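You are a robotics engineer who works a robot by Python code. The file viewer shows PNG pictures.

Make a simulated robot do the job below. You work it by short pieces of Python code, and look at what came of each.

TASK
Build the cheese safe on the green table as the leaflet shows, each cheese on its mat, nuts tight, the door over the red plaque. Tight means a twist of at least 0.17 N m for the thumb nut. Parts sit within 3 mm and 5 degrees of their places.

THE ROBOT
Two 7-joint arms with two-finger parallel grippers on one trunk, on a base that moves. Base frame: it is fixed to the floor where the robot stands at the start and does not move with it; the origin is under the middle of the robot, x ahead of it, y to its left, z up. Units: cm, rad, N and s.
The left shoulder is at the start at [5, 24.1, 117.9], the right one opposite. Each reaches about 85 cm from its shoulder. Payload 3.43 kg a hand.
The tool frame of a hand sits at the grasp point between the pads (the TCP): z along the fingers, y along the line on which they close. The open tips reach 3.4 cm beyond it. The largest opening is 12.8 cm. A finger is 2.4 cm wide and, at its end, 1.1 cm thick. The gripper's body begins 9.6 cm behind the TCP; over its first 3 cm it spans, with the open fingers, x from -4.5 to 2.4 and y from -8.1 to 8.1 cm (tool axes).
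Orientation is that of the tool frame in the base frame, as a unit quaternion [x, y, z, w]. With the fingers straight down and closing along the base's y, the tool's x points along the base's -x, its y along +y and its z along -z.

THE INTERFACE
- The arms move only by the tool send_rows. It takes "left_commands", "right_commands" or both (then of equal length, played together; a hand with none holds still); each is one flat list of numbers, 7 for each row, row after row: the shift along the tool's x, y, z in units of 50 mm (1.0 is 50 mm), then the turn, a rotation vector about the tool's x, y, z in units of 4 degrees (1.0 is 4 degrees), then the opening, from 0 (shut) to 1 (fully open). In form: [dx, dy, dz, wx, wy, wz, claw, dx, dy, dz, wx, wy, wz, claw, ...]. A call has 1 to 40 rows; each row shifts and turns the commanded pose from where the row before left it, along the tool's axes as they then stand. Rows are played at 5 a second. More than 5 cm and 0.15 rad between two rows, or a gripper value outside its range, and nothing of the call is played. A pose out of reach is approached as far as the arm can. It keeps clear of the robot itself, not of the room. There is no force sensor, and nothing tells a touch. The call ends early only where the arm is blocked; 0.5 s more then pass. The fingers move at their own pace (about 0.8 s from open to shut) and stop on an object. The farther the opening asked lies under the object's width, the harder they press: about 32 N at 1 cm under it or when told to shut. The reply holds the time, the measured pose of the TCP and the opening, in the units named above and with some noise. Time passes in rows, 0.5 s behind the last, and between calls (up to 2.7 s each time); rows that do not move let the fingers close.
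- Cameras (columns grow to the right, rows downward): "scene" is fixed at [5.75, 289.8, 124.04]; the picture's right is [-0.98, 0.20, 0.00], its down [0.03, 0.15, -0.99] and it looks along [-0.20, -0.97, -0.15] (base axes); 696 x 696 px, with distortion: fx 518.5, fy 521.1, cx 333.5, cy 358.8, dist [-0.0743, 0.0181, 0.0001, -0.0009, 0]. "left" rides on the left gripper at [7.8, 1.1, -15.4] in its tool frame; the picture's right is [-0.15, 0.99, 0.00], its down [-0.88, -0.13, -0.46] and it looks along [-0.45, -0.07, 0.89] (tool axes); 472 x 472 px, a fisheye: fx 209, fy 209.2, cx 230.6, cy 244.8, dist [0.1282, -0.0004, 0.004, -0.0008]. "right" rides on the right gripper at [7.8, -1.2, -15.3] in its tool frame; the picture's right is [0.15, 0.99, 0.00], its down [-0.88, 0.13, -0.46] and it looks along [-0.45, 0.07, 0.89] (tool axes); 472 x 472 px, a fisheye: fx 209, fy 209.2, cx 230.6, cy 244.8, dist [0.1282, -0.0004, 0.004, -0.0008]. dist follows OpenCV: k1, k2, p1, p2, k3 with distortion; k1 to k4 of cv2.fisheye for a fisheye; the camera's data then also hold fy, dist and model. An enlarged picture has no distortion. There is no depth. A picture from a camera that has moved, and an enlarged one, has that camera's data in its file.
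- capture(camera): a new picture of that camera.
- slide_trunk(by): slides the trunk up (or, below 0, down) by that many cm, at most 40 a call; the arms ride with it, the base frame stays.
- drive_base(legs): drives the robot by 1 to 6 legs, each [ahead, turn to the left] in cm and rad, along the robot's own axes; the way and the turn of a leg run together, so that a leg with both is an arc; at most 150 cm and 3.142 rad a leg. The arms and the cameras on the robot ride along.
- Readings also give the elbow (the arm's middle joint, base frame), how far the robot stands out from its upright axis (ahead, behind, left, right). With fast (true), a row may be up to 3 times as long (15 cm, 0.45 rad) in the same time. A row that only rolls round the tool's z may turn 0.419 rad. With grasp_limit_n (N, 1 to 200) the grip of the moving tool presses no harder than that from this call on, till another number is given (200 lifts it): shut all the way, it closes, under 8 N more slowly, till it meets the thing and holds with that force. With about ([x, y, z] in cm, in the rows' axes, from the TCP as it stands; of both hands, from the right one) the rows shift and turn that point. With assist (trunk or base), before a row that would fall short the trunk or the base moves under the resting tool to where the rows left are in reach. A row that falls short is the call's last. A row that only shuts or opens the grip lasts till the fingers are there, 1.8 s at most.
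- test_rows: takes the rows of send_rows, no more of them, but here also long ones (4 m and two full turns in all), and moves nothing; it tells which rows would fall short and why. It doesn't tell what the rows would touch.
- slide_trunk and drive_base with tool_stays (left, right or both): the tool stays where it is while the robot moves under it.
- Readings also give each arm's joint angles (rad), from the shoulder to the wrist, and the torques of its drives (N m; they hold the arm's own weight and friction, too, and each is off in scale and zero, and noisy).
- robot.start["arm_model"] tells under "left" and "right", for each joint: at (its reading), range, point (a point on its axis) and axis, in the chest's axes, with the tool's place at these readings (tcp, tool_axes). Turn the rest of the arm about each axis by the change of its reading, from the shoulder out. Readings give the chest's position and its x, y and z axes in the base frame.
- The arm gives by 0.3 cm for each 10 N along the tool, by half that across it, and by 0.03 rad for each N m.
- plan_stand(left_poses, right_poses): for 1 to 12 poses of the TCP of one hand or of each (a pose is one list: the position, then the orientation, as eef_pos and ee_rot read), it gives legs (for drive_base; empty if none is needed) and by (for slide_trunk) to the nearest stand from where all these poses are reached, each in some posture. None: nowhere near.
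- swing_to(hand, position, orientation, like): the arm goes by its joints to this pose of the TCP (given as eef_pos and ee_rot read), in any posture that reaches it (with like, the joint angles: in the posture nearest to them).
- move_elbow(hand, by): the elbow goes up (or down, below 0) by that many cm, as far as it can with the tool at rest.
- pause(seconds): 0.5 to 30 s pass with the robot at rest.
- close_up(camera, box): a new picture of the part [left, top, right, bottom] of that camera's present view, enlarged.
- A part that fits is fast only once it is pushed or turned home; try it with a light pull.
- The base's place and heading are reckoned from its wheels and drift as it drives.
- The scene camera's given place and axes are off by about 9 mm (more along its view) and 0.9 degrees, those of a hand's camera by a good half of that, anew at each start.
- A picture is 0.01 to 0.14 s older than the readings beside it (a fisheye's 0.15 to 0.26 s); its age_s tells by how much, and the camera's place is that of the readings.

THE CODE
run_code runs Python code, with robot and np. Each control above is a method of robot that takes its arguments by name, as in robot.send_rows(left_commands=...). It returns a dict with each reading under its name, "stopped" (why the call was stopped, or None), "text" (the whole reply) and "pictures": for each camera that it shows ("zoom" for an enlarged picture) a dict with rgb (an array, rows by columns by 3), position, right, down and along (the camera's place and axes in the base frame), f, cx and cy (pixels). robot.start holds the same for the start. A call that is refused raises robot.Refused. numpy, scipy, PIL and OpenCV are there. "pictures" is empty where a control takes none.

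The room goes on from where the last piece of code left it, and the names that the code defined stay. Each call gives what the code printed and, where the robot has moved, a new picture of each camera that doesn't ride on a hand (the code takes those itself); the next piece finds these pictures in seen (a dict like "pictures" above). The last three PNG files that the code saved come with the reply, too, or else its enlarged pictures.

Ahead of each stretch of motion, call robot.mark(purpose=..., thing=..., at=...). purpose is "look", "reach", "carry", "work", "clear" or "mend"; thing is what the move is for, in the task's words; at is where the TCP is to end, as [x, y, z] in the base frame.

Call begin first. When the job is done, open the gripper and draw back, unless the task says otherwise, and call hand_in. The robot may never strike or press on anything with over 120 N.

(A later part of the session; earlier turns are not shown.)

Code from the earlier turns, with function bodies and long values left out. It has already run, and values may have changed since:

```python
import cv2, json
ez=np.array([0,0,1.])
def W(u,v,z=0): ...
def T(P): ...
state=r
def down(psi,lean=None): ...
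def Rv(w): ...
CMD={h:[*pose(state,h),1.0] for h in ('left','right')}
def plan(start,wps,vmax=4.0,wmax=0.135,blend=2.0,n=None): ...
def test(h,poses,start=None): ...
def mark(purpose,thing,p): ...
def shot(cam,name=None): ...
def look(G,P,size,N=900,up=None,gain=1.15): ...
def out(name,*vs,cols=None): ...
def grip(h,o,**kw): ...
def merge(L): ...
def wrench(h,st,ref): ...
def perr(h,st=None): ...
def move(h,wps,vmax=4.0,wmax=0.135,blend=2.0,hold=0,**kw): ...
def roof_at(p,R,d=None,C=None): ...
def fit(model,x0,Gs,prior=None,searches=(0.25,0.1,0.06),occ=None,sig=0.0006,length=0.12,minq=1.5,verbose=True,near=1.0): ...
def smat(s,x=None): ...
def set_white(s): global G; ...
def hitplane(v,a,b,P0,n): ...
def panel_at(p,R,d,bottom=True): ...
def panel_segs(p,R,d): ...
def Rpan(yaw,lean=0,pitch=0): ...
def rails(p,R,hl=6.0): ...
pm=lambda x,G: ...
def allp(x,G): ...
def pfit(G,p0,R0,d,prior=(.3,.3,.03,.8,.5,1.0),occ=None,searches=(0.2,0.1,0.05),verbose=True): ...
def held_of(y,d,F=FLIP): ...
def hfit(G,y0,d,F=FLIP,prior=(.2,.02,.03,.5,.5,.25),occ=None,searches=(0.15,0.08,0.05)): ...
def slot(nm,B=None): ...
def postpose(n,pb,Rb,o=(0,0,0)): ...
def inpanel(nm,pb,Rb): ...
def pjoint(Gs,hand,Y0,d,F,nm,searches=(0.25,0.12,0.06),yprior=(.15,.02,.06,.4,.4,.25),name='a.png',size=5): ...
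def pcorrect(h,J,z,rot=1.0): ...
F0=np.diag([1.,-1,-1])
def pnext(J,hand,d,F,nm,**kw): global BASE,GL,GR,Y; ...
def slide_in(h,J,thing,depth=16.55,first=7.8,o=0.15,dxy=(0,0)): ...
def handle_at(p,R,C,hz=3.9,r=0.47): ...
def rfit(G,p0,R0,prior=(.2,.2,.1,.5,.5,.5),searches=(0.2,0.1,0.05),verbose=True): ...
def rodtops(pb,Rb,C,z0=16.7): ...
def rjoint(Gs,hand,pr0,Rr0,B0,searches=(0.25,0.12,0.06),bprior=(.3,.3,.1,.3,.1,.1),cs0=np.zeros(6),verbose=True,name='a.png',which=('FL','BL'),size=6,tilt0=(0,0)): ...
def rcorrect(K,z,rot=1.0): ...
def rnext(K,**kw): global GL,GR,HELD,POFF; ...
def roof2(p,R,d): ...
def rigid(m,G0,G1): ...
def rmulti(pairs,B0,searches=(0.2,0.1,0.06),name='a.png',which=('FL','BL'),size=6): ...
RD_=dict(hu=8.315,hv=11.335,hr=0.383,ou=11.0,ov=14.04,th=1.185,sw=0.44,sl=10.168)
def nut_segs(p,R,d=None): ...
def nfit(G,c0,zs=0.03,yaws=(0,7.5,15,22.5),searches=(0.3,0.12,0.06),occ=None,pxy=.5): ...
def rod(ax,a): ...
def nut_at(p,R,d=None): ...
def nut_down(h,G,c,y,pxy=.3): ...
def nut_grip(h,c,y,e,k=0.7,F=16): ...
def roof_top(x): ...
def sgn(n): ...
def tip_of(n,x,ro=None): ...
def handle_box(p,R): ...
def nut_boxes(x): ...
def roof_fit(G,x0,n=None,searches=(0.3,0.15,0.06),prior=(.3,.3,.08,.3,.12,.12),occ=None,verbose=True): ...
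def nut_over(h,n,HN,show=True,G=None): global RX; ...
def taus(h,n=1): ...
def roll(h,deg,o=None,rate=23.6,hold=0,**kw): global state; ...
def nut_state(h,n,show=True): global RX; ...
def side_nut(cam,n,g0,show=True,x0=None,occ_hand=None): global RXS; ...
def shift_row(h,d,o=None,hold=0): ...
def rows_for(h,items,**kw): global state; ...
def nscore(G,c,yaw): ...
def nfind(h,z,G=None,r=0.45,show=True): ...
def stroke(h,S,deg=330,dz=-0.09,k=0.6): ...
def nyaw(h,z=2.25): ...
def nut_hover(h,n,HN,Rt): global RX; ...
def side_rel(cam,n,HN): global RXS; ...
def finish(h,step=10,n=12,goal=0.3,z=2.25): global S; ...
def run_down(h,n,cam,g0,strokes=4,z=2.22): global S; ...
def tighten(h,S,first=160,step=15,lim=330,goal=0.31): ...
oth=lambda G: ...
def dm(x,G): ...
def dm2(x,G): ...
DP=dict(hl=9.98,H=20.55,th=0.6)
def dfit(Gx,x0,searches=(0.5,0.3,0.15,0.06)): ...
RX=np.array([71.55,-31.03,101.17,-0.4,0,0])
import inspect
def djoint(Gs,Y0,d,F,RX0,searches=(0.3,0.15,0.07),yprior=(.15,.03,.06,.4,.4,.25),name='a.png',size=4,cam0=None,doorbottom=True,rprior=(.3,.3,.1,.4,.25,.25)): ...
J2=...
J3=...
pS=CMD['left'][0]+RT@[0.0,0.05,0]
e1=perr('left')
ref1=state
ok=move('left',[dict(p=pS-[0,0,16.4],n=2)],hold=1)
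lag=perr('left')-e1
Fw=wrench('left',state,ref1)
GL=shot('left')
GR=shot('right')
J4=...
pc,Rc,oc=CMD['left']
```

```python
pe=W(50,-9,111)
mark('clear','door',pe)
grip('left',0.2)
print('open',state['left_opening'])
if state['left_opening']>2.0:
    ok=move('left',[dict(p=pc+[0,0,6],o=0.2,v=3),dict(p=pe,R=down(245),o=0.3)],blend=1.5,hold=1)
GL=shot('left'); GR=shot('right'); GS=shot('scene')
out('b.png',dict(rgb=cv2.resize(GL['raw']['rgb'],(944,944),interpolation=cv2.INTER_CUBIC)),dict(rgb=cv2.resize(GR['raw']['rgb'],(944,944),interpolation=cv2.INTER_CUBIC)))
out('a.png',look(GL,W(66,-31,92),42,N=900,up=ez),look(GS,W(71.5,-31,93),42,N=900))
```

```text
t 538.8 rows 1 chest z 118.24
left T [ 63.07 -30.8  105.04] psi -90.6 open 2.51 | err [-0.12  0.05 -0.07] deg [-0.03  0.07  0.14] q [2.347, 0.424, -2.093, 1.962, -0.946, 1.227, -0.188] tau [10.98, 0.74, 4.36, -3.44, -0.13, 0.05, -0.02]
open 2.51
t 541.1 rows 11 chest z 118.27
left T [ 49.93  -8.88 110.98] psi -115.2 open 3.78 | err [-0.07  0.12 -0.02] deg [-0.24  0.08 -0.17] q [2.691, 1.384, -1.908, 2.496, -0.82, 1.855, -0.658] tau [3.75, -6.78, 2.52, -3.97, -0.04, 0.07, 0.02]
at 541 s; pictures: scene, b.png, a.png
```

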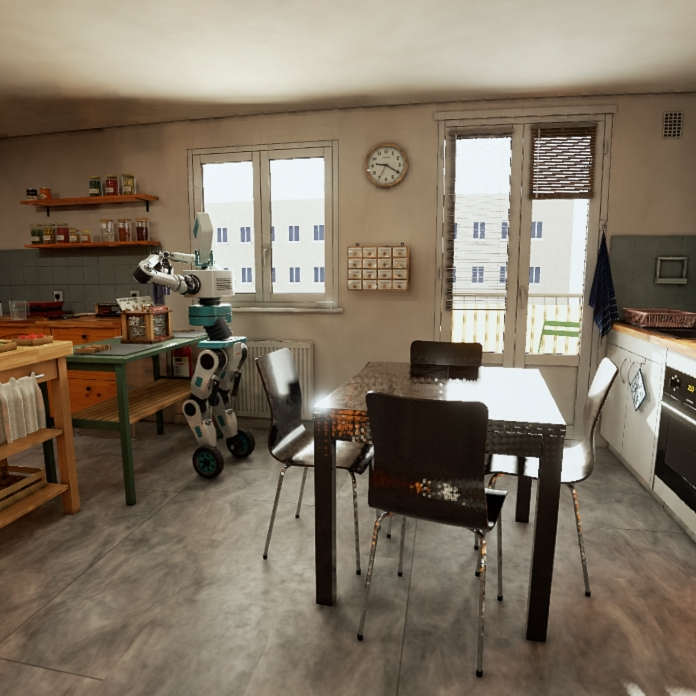

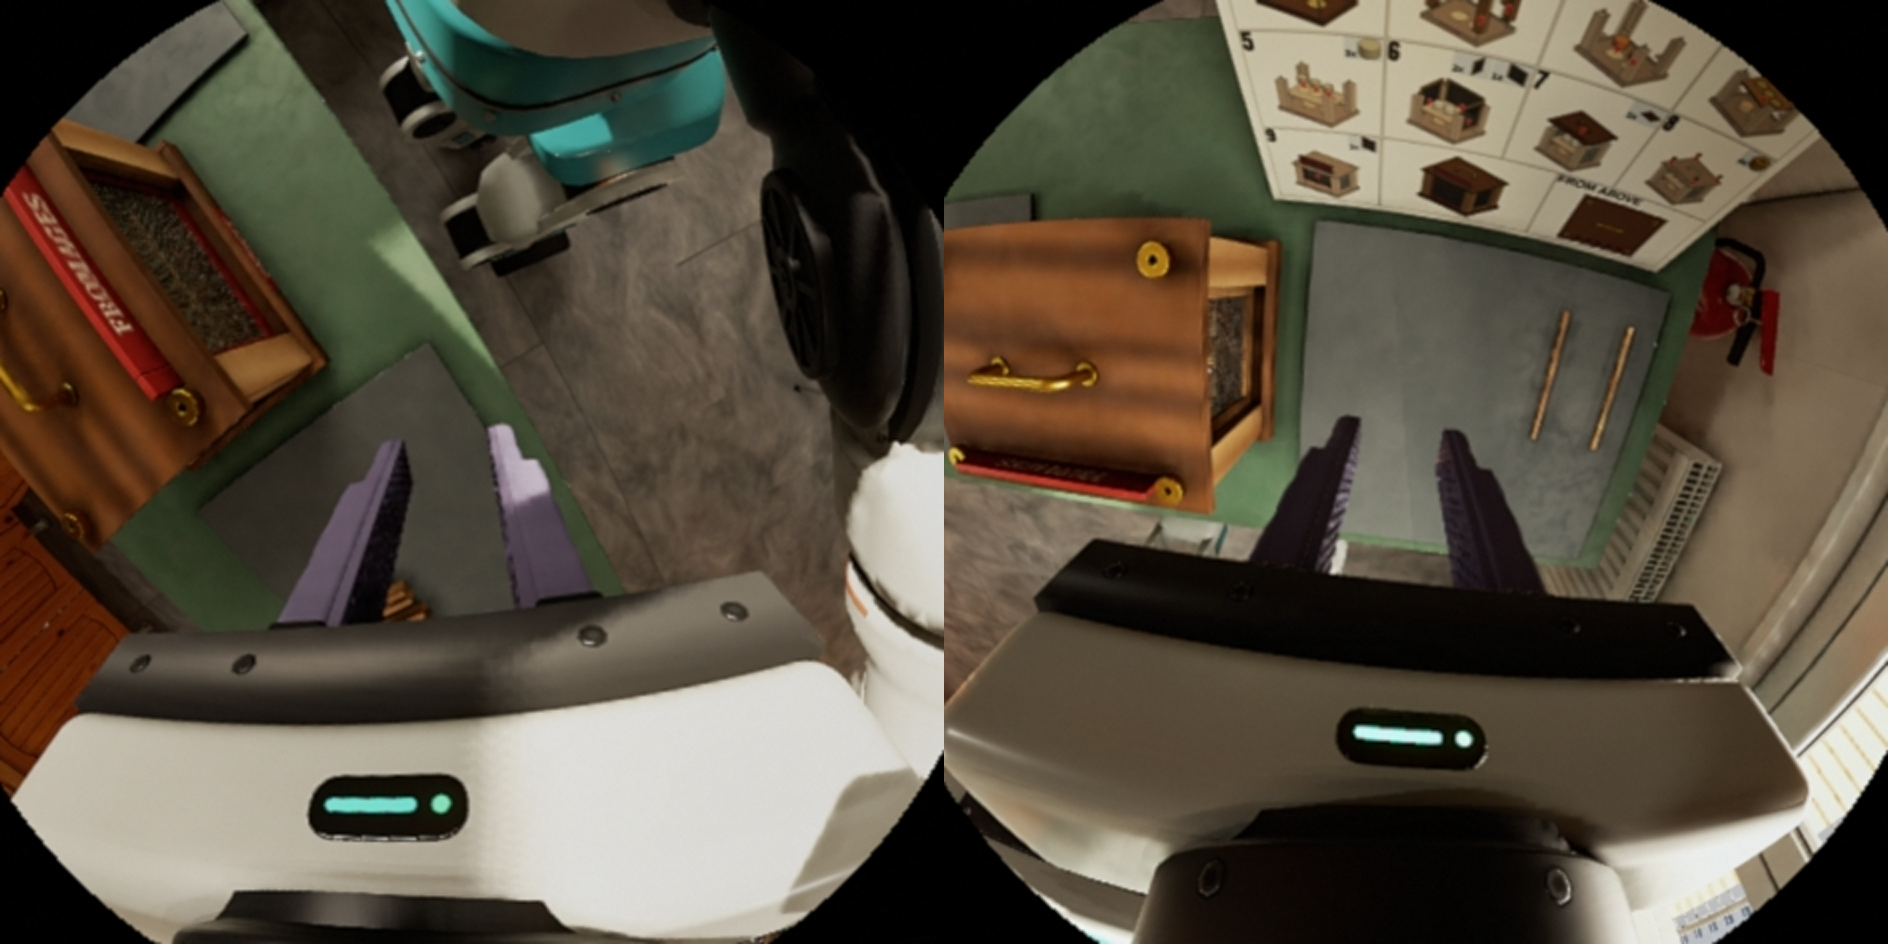

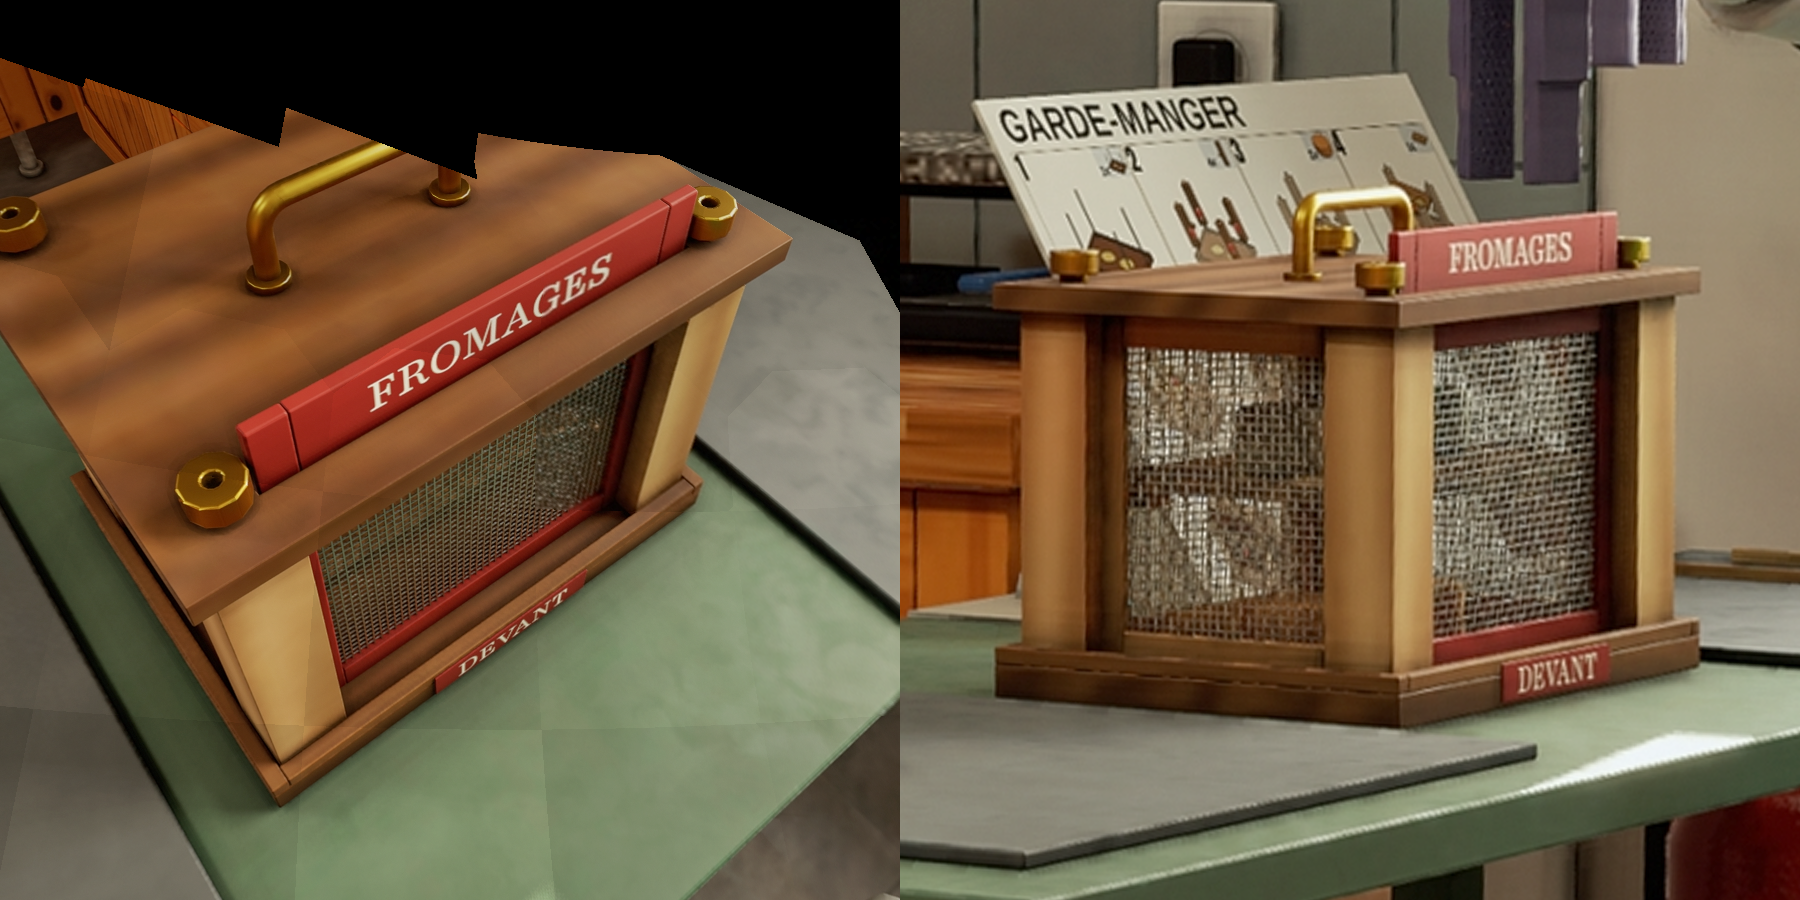

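```python
RXf=J4['x'][6:12]; pr,Rr=roof_top(RXf)
vs=[look(GS,pr+Rr@[su*8.315,sv*11.335,0.6],6,N=450) for su,sv in[(1,1),(-1,1),(1,-1),(-1,-1)]]
vs+=[look(GL,pr+Rr@[-8.315,0,-17.3],22,N=450,up=ez),look(GR,pr+Rr@[0,-11.3,-12],22,N=450,up=ez),look(GR,pr+Rr@[8.315,-11.335,0.6],5,N=450,up=ez),look(GL,pr+Rr@[-8.315,11.335,0.6],5,N=450,up=ez)]
out('a.png',*vs,cols=4)
out('b.png',look(GS,W(72,-20,85),130,N=1100))
# door height after release, from the right camera (unmoved) and the left one
def mdl(x,G):
    pr,Rr=roof_top(x[:6]); Rd=Rr@Rv([np.radians(x[9]),0,np.pi/2]); pd_=pr+Rr@[-RD_['hu']+x[6],x[7],x[8]-DP['H']]
    m=merge([panel_at(pd_,Rr@Rv([0,0,np.pi/2]),DP,bottom=False),roof_at(pr,Rr)])
    return m[0],m[1],m[2]+nut_boxes(RX)+handle_box(pr,Rr)
for G_ in (GR,GL):
    x=fit(mdl,np.r_[RX,0,0,2.8,0],[G_],prior=[.4,.4,.3,.5,.3,.3,.05,.08,.3,.01],searches=(0.35,0.15,0.07))
```

```text
fit [71.472, -31.031, 101.285, -0.54, 0.099, -0.199, -0.017, 0.018, 2.814, 0.0] 
 sd [0.007, 0.01, 0.016, 0.035, 0.056, 0.071, 0.029, 0.036, 0.045, 0.01] [(115, 113, 0.37)]
fit [71.54, -30.796, 101.057, -0.546, 0.212, -0.055, 0.077, 0.044, 2.736, 0.0] 
 sd [0.018, 0.005, 0.024, 0.04, 0.074, 0.066, 0.029, 0.022, 0.043, 0.01] [(116, 112, 0.49)]
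at 541 s; pictures: a.png, b.png
```

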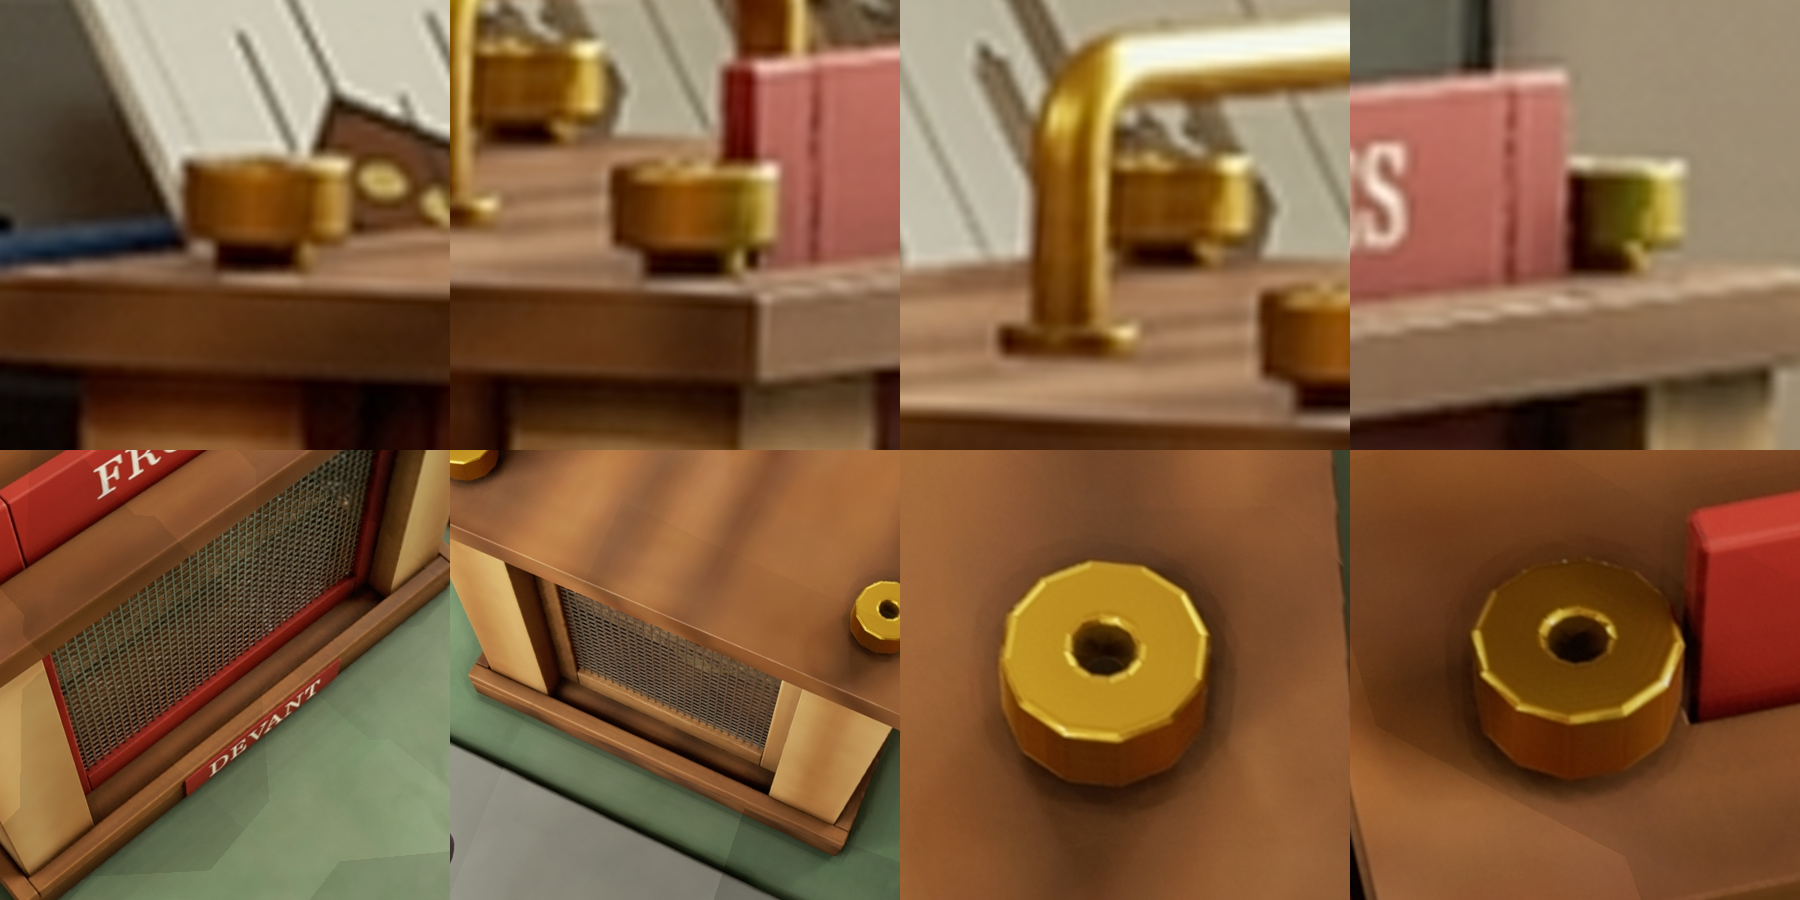

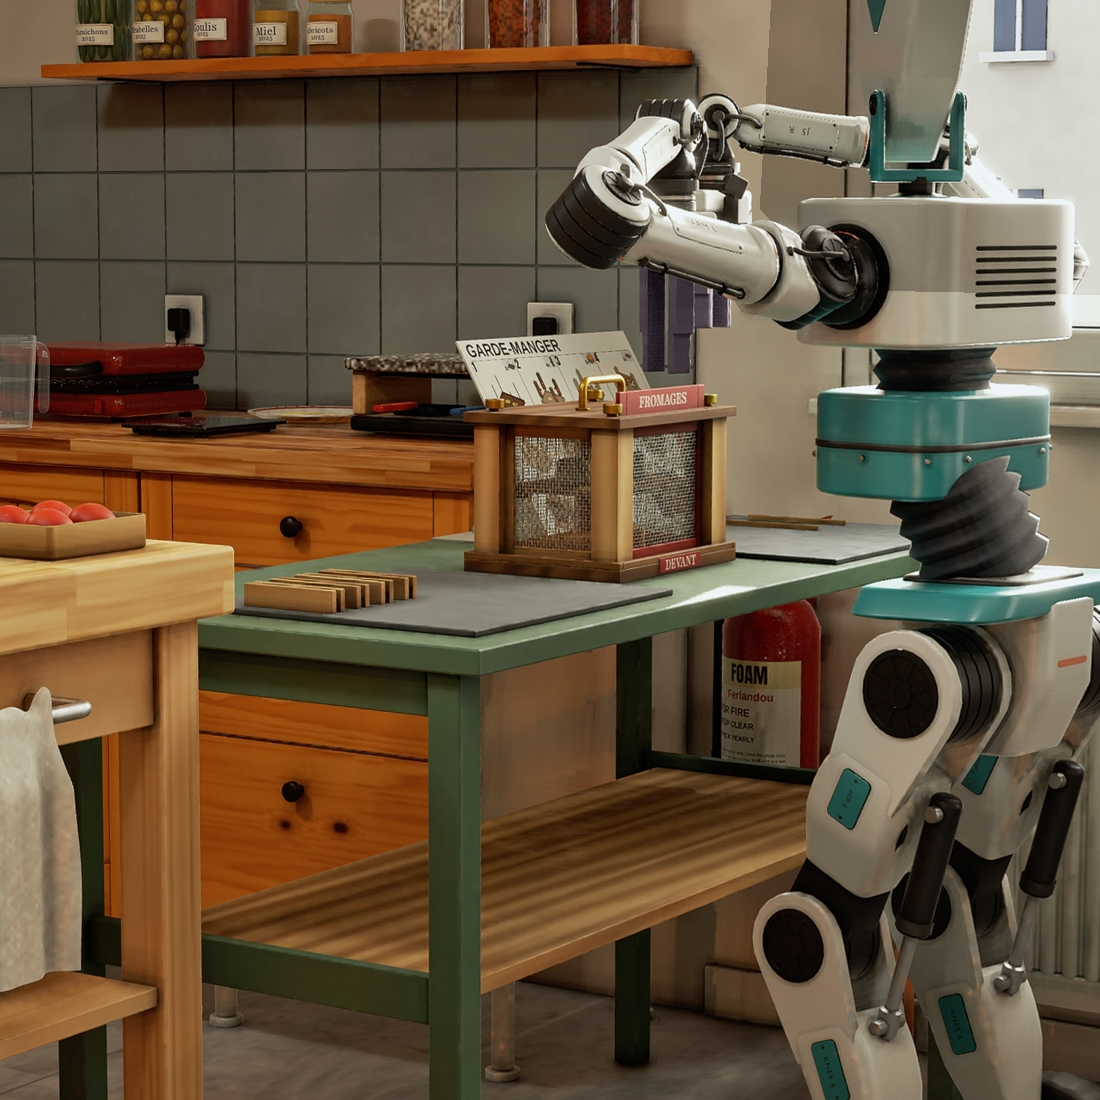

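Request:
hand_in()

```text
Handed in.
```

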